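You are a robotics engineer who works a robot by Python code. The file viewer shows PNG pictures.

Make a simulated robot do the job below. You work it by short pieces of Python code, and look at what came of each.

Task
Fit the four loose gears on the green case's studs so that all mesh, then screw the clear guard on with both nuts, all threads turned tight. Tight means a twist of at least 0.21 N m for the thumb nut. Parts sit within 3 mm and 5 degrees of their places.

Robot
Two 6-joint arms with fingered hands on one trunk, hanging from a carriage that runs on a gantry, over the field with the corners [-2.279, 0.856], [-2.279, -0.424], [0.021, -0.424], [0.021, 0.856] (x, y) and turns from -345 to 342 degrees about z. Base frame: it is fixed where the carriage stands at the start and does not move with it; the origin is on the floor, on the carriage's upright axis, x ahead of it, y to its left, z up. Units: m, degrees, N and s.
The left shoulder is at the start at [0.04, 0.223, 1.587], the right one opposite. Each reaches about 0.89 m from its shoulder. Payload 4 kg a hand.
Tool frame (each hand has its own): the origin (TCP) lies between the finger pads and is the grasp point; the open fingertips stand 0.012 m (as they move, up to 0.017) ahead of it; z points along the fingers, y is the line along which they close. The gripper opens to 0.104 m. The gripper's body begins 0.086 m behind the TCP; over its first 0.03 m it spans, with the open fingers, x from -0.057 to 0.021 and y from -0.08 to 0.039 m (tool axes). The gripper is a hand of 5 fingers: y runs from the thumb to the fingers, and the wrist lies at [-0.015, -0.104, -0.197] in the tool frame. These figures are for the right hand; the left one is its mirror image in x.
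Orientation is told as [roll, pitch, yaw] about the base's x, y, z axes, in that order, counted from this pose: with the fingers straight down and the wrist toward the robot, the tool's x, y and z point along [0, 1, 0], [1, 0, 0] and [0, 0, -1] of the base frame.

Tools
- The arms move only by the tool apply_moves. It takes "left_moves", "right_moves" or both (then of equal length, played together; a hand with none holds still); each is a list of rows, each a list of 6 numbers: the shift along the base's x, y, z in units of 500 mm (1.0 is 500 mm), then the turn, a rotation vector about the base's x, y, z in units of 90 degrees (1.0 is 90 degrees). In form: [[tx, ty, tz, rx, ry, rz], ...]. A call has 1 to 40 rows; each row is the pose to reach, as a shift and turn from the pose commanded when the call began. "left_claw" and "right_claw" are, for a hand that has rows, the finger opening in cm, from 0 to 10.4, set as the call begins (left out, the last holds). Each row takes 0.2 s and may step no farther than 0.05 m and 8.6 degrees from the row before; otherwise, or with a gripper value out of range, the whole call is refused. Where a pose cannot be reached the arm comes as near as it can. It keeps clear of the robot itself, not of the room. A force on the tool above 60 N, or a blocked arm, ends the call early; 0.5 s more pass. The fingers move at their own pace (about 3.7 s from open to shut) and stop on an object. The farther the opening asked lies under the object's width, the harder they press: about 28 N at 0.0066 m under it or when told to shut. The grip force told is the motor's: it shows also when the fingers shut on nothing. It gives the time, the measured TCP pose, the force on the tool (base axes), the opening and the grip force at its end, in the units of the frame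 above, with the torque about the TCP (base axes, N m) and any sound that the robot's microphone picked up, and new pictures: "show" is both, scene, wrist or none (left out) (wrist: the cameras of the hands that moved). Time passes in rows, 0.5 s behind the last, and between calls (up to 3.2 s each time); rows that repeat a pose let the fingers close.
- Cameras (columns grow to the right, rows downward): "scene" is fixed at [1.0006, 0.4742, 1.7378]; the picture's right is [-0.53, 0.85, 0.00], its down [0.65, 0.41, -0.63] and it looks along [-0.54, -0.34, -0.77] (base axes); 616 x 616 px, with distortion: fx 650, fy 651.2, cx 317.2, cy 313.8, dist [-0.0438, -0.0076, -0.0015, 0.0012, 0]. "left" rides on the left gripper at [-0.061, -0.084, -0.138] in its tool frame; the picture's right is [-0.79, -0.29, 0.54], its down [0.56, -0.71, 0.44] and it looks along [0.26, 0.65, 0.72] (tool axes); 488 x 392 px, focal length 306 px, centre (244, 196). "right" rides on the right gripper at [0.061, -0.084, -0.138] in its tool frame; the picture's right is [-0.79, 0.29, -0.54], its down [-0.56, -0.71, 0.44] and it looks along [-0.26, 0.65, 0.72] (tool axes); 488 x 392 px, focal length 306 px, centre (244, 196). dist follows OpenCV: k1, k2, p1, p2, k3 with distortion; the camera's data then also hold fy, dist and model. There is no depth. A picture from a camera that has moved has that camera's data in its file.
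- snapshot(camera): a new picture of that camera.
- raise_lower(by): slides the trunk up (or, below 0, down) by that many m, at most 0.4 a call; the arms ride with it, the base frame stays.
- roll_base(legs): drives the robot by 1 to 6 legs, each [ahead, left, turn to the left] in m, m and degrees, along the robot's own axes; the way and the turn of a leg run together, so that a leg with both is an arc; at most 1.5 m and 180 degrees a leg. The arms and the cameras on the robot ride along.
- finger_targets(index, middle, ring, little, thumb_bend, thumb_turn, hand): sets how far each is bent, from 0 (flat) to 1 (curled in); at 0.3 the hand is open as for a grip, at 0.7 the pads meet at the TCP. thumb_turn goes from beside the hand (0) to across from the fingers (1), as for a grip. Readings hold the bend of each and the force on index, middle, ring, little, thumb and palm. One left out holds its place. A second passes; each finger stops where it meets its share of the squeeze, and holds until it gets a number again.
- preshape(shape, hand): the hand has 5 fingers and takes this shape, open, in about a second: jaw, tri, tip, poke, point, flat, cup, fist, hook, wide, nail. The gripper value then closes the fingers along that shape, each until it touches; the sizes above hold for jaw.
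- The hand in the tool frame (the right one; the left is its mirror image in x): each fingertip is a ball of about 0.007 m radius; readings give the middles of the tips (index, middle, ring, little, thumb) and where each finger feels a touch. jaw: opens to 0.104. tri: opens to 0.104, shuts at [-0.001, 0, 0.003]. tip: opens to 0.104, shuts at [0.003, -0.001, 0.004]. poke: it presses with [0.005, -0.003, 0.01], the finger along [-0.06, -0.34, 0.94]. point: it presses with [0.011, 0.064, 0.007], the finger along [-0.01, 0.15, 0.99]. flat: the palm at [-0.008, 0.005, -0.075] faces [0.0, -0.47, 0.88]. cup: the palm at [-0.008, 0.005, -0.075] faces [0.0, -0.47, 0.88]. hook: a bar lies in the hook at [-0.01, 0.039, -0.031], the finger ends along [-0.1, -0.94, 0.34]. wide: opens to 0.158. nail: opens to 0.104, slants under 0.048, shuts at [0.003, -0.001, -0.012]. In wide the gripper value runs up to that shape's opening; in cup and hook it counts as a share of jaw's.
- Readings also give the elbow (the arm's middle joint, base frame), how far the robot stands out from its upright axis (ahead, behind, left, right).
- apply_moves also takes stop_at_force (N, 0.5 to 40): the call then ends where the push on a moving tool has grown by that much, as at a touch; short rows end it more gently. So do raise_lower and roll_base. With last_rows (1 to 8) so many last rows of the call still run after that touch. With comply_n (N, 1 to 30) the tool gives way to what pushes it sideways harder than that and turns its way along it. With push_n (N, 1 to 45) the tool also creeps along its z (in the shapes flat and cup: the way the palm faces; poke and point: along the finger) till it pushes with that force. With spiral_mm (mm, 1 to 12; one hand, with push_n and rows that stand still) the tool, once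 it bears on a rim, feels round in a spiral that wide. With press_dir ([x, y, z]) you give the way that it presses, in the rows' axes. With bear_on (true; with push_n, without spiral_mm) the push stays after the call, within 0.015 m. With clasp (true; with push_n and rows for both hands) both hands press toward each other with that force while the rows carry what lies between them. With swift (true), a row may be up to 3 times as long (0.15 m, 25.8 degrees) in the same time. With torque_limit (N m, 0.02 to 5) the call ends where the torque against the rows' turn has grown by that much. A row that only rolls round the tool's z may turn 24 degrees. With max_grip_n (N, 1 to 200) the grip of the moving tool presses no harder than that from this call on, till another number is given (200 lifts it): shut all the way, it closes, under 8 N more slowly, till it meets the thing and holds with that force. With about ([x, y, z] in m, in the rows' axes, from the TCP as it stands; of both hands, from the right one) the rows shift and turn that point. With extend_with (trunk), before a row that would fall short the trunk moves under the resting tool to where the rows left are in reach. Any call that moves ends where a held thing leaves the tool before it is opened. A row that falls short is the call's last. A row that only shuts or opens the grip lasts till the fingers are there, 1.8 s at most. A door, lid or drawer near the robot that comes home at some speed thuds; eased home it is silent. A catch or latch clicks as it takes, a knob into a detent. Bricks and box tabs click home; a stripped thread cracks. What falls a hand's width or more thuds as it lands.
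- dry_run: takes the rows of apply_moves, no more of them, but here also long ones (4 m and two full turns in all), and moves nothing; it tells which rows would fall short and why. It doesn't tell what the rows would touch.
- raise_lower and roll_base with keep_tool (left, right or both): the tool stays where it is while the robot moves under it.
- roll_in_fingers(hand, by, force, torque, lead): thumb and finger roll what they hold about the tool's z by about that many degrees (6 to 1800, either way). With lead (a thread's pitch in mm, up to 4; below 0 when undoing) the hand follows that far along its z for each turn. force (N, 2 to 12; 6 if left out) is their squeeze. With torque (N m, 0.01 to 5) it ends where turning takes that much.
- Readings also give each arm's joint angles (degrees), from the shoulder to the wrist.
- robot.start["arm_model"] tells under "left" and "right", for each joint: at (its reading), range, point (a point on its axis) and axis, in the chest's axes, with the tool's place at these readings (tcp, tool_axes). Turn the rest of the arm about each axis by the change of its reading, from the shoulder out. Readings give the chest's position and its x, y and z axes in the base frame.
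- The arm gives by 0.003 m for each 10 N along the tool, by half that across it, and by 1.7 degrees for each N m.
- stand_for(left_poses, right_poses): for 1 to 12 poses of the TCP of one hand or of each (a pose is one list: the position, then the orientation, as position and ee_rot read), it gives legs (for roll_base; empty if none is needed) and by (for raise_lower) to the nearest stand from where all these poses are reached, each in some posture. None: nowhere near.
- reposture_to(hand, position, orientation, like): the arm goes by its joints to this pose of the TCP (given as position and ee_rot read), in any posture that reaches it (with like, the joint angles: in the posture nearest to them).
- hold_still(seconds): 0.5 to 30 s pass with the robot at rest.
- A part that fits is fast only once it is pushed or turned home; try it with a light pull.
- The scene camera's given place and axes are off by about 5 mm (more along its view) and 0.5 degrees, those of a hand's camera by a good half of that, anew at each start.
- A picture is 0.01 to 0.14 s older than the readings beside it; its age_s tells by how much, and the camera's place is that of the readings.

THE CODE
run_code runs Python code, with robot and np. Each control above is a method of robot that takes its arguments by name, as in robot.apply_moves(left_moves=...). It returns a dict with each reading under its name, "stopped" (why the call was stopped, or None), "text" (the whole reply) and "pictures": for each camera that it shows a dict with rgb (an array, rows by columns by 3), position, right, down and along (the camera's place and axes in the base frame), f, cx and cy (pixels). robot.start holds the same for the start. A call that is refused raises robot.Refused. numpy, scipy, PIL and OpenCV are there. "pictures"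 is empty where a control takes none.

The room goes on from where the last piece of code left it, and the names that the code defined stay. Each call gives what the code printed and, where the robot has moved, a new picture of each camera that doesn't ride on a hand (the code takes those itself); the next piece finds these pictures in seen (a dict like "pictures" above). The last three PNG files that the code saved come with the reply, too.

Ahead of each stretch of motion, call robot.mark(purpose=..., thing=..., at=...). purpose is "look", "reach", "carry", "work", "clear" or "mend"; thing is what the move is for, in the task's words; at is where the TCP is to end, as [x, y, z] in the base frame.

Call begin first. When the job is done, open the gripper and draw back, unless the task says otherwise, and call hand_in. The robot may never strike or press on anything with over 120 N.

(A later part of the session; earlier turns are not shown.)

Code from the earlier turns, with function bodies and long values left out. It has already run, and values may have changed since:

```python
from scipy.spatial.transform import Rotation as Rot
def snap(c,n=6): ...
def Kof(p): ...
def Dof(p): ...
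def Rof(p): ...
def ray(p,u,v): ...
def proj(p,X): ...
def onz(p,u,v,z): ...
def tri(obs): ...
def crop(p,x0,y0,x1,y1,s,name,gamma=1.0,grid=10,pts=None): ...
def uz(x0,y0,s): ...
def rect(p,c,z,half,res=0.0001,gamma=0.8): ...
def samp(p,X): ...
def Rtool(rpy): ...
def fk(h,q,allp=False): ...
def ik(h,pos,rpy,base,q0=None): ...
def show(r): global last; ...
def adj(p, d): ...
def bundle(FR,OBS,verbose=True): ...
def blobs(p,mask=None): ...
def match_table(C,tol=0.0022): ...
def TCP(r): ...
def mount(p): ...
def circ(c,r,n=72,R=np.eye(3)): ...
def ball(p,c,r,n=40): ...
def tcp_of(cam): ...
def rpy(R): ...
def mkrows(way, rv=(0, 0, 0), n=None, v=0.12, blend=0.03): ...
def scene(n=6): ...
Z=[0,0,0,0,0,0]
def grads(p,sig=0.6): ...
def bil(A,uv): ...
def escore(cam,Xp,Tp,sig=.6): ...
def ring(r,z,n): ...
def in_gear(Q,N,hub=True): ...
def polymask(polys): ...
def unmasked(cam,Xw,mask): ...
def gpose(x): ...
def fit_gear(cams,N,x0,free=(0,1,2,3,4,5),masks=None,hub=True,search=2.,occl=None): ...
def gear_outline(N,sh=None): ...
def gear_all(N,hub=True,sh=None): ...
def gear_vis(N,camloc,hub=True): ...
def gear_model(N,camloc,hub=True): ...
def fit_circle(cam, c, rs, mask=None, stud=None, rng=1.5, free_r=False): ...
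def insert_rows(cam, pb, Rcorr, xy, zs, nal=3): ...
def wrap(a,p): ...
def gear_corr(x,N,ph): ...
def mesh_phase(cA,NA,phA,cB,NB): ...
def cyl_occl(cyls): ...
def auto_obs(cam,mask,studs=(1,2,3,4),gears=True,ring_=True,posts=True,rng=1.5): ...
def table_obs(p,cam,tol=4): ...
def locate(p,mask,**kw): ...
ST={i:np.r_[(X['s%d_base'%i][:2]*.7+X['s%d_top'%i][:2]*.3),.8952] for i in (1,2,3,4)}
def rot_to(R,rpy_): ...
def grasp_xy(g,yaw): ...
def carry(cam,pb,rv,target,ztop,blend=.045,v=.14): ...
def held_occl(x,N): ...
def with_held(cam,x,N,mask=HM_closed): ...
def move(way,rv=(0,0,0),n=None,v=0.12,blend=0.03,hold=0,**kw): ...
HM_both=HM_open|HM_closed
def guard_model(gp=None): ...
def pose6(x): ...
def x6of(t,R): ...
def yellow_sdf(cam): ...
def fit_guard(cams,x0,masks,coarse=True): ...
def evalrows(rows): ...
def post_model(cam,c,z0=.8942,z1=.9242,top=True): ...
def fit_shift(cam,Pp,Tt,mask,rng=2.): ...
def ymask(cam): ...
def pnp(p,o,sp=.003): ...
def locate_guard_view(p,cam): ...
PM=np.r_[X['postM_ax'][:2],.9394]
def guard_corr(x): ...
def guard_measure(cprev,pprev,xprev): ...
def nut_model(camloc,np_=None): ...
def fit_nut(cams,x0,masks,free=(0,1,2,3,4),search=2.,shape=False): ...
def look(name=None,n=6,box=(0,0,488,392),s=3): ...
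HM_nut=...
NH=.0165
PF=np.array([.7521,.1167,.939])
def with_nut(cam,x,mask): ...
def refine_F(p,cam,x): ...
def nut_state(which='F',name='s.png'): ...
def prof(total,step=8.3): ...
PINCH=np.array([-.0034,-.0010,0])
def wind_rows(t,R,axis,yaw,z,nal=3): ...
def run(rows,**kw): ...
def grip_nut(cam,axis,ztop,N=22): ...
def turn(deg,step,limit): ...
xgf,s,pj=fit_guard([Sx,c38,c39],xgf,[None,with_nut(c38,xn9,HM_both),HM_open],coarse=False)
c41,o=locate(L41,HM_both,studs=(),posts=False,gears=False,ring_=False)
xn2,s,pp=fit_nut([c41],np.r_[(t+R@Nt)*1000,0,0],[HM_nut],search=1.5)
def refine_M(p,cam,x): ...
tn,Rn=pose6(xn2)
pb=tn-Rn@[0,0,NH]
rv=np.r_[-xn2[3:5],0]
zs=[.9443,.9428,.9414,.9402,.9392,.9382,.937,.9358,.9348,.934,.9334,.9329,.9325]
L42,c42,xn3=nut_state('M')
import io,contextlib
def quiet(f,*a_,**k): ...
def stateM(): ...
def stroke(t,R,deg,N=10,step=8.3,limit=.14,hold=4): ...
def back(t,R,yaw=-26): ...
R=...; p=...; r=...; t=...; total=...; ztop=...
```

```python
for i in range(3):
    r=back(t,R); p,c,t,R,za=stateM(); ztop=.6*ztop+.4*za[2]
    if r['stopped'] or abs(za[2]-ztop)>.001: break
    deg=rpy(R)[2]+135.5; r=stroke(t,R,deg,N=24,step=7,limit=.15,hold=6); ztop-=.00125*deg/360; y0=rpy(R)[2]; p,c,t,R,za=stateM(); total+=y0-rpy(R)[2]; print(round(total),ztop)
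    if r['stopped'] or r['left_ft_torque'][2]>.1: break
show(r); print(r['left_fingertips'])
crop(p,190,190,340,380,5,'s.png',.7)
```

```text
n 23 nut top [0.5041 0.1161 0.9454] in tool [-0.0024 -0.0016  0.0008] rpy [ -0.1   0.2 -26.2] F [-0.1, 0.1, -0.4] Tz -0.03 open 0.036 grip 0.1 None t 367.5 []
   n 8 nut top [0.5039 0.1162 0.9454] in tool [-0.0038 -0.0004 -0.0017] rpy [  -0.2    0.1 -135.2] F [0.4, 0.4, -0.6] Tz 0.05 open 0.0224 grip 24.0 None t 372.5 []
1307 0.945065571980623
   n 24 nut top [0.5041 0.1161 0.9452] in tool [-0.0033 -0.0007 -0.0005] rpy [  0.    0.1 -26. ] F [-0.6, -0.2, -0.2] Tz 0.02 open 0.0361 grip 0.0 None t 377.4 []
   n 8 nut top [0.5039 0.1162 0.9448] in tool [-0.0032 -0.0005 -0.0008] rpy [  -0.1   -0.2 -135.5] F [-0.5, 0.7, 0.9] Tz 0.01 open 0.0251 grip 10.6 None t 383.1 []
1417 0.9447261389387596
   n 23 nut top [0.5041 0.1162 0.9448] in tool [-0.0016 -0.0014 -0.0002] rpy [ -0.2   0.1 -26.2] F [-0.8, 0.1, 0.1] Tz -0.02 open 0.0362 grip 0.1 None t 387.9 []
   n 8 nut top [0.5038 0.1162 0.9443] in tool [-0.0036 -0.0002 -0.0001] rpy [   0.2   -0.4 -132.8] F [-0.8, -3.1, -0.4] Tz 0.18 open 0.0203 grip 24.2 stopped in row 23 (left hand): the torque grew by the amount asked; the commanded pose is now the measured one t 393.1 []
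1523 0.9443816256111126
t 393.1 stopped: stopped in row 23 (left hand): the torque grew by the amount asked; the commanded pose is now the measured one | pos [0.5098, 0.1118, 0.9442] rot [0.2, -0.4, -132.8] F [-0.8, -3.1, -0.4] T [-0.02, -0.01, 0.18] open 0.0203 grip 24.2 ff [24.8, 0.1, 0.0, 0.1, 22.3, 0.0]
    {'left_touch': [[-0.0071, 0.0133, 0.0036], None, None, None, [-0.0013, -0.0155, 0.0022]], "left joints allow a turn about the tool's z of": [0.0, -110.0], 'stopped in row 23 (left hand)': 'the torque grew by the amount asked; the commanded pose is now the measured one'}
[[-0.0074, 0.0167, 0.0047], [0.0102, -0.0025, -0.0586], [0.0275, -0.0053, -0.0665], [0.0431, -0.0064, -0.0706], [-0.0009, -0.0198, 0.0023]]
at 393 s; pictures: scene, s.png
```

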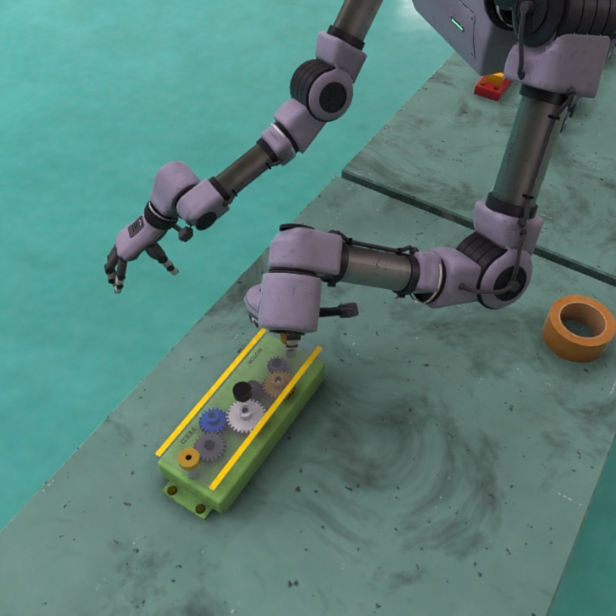

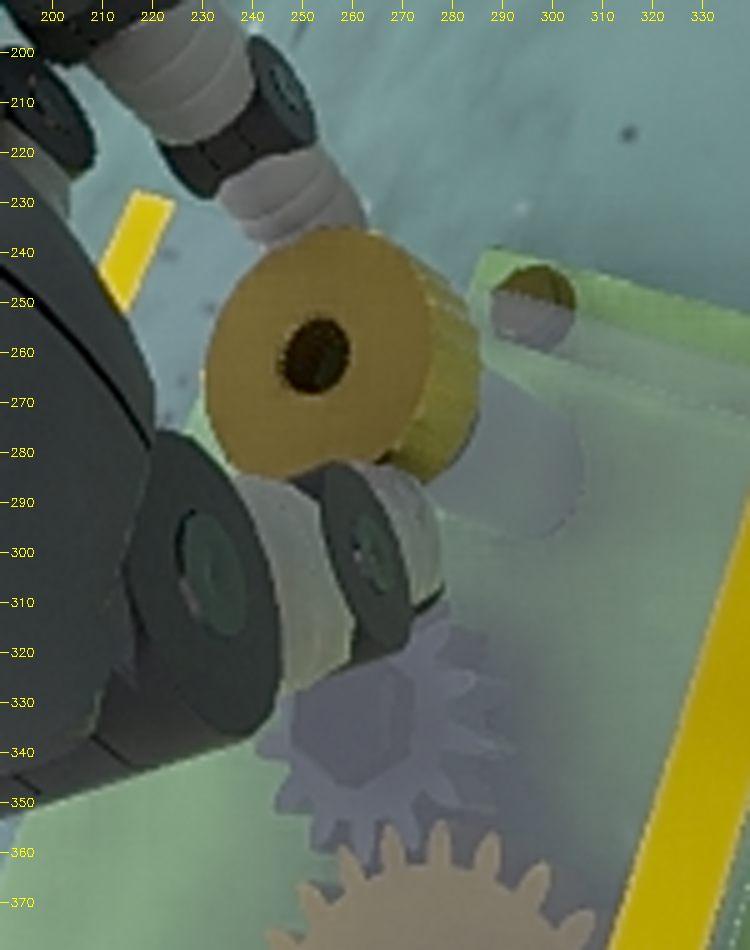

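```python
r=back(t,R,yaw=-90); p,c,t,R,za=stateM()
d0=(np.r_[PM[:2],.9444-.0008]-R@PINCH-t)*.7
r=show(robot.apply_moves(left_moves=[list(d0/.5)+[0,0,0]]*7,left_claw=0,max_grip_n=26))
```

```text
n 8 nut top [0.5039 0.116  0.9442] in tool [-0.0031 -0.0008 -0.0001] rpy [  0.    0.1 -90.4] F [-0.2, -0.6, -0.7] Tz 0.01 open 0.0373 grip 0.1 None t 396.3 []
t 398.7 stopped: None | pos [0.5112, 0.115, 0.9435] rot [0.0, 0.1, -90.3] F [-2.3, 0.1, -0.5] T [-0.03, 0.01, 0.02] open 0.0222 grip 25.6 ff [24.0, 0.0, 0.0, 0.0, 23.7, 0.0]
    {'left_mean force': [-1.98, 0.38, 0.16], 'left_touch': [[-0.0064, 0.0124, 0.0043], None, None, None, [-0.0005, -0.0154, 0.0022]], 'right_mean force': [0.08, 0.16, -0.23], "left joints allow a turn about the tool's z of": [50.0, -60.0]}
at 399 s; pictures: scene
```

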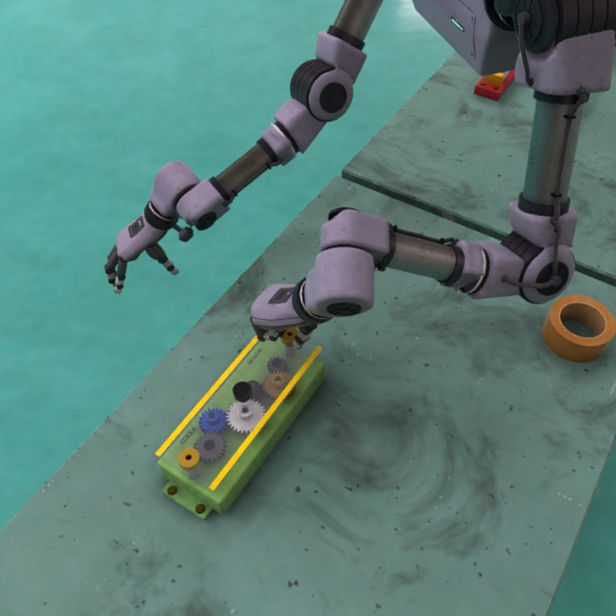

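```python
r=turn(36,2,.30); print(r['left_fingertips'])
p,c,t,R,za=stateM(); crop(p,190,190,340,380,5,'s.png',.7)
```

```text
t 405.2 stopped: stopped in row 18 (left hand): the torque grew by the amount asked; the commanded pose is now the measured one | pos [0.5104, 0.1133, 0.9429] rot [0.2, 0.0, -120.4] F [-0.9, 1.6, 0.8] T [-0.01, 0.04, 0.34] open 0.0215 grip 25.8 ff [24.5, 0.0, 0.0, 0.1, 25.2, 0.0]
    {'left_touch': [[-0.0071, 0.0136, 0.0027], None, None, None, [-0.0015, -0.0151, 0.0018]], "left joints allow a turn about the tool's z of": [20.0, -90.0], 'stopped in row 18 (left hand)': 'the torque grew by the amount asked; the commanded pose is now the measured one'}
[[-0.0073, 0.0176, 0.0036], [0.0105, -0.0016, -0.0578], [0.027, -0.0041, -0.0646], [0.0427, -0.007, -0.0705], [-0.0013, -0.0197, 0.0017]]
   n 11 nut top [0.5037 0.1161 0.9444] in tool [-0.0042 -0.0003 -0.0013] rpy [   0.3    0.  -120.2] F [-0.9, 1.6, 0.8] Tz 0.34 open 0.0215 grip 25.8 stopped in row 18 (left hand): the torque grew by the amount asked; the commanded pose is now the measured one t 405.2 []
at 405 s; pictures: scene, s.png
```

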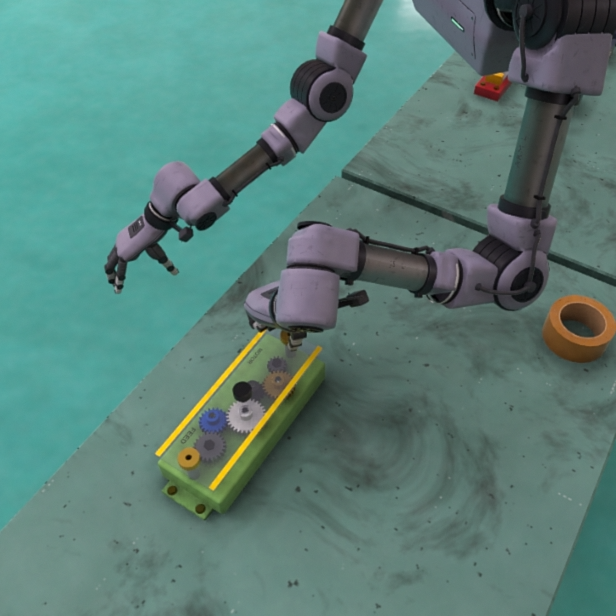

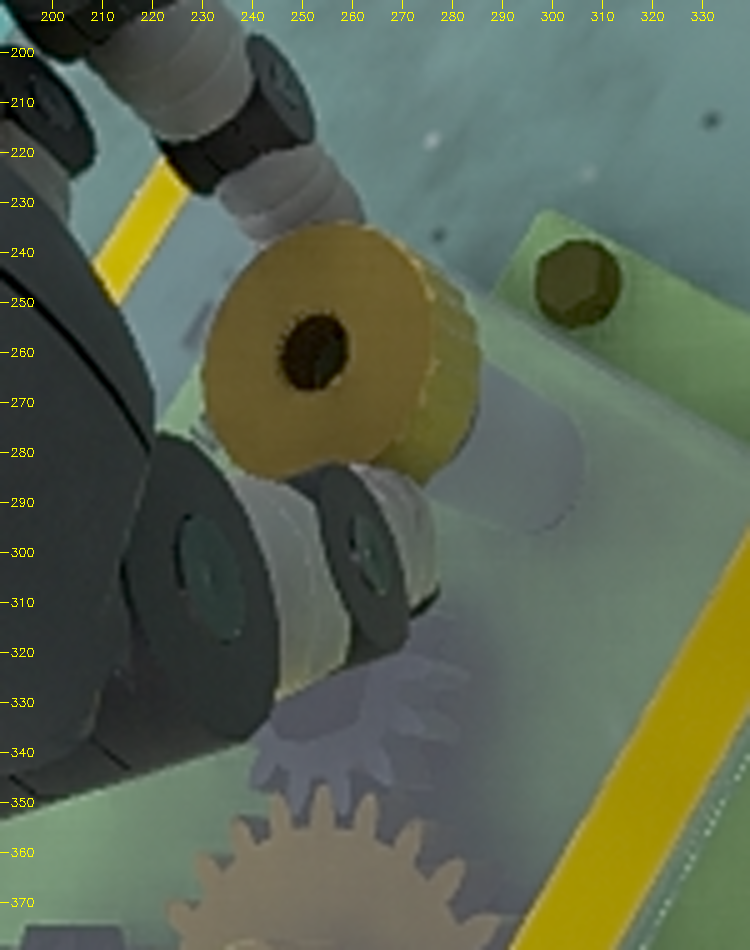

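```python
d=np.array([-.03,.04,.10])
rows=[Z]*3+mkrows([[0,0,.05],d],n=8,blend=.03)
rows=np.array(rows); s_=np.clip((np.arange(1,12)-5)/6,0,1); rows[:,5]=(3*s_**2-2*s_**3)*30/90
robot.mark(purpose='clear',thing='second thumb nut',at=[float(v) for v in t+d])
r=run(rows.tolist(),left_claw=8.0)
Sx=scene(10); crop(Sx,140,305,340,525,6,'s.png',.8)
L50=look('l.png')
print('guard',fit_guard([Sx],xgf,[None],coarse=False)[:2])
for P_ in (PF,PM): print('nut',fit_nut([Sx],np.r_[P_[:2]*1000,944.6,0,0],[None],free=(2,),search=0)[:2])
for i,N,p_ in ((1,24,6.8),(2,16,7.8),(3,28,-1.3),(4,20,2.)): print(fit_gear([Sx],N,np.r_[ST[i][:2]*1000,905.3,0,0,p_],free=(2,5),masks=[ymask(Sx)],search=None)[:2])
```

```text
t 409.5 stopped: None | pos [0.481, 0.152, 1.0444] rot [0.3, 0.1, -91.1] F [-0.3, -1.2, 0.0] T [0.0, -0.01, 0.02] open 0.0799 grip 0.2 ff [0.0, 0.0, 0.0, 0.0, 0.1, 0.0]
    {"left joints allow a turn about the tool's z of": [50.0, -60.0]}
guard (array([628.9158, 117.4337, 930.5272,   0.2732,  -0.2324,   0.377 ]), np.float64(1.6724939251180975))
nut (array([752.1   , 116.7   , 945.3172,   0.    ,   0.    ,   0.    ]), np.float64(1.6401196104728641))
nut (array([504.1098, 116.1806, 945.125 ,   0.    ,   0.    ,   0.    ]), np.float64(1.5324899726271088))
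(array([568.9666, 137.3923, 905.569 ,   0.    ,   0.    ,   6.7992]), np.float64(0.9256640147105833))
(array([599.0685, 110.4865, 904.8585,   0.    ,   0.    ,   8.531 ]), np.float64(0.6521783972853658))
(array([639.9756, 127.0006, 904.8542,   0.    ,   0.    ,  -1.2687]), np.float64(1.4145203800798523))
(array([672.5152,  91.4068, 905.8868,   0.    ,   0.    ,   1.9196]), np.float64(0.9261459170268235))
at 409 s; pictures: scene, s.png, l.png
```

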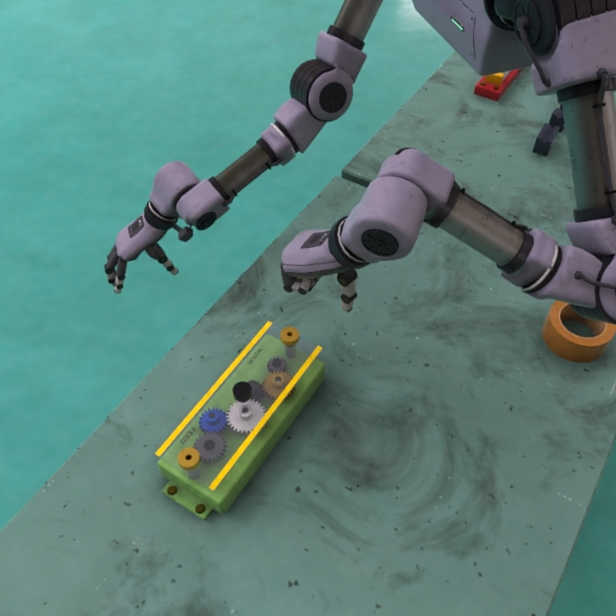

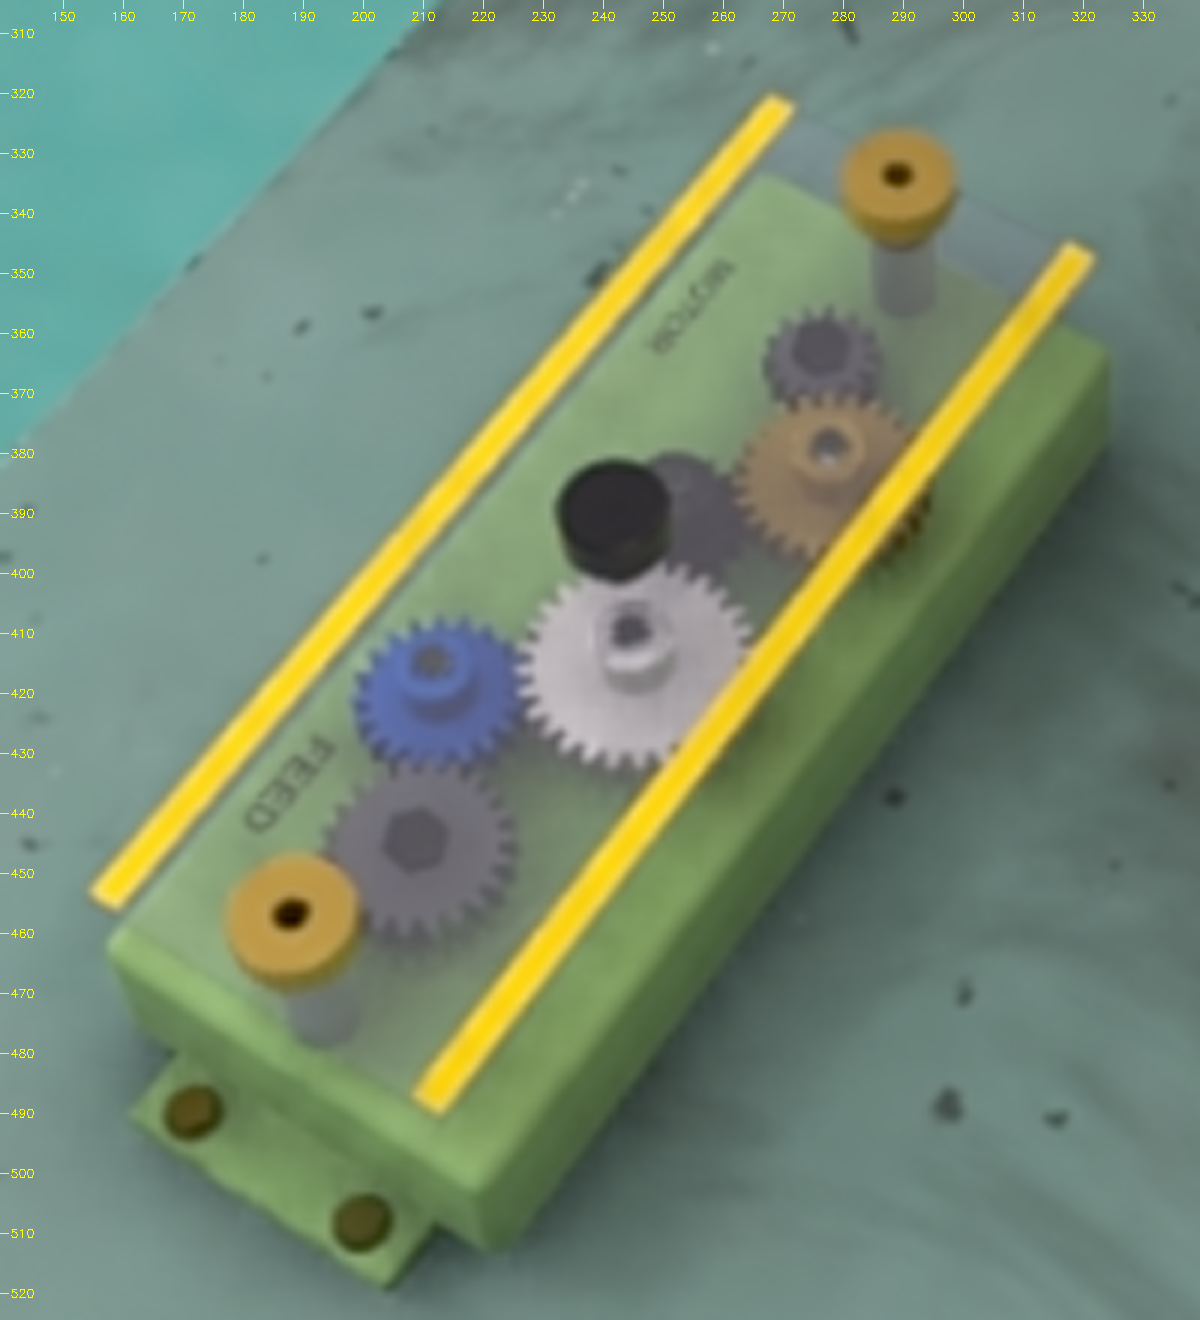

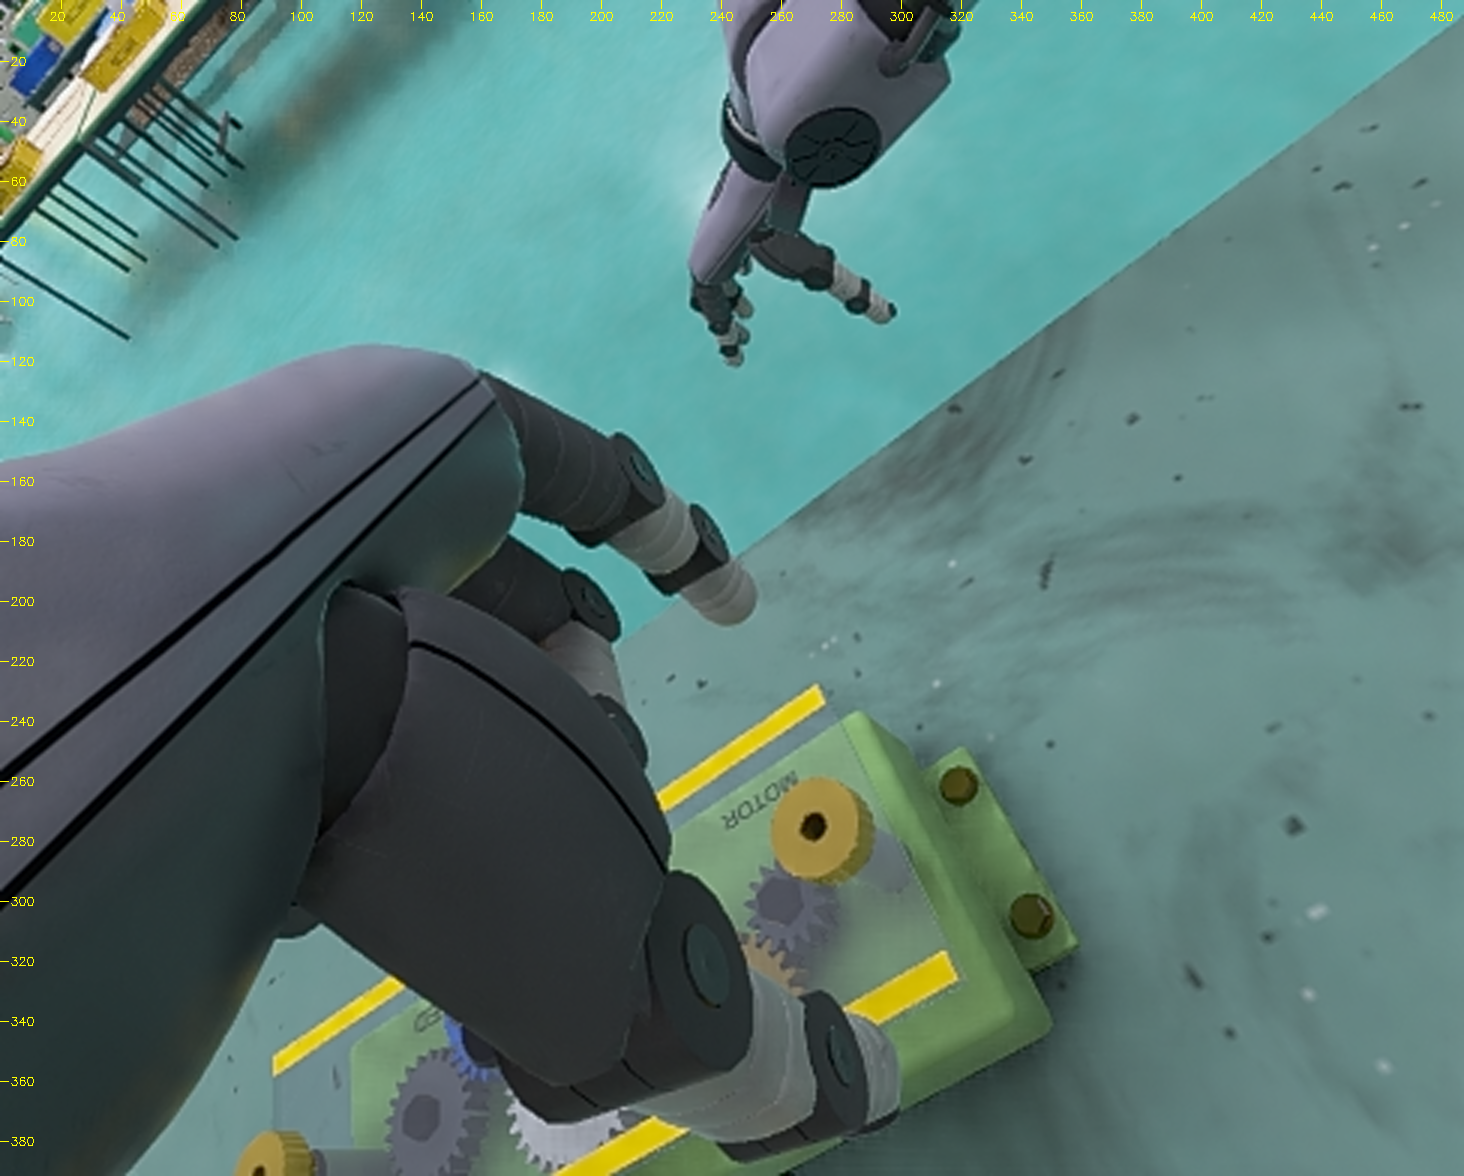

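Request:
hand_in()

```text
Handed in.
```

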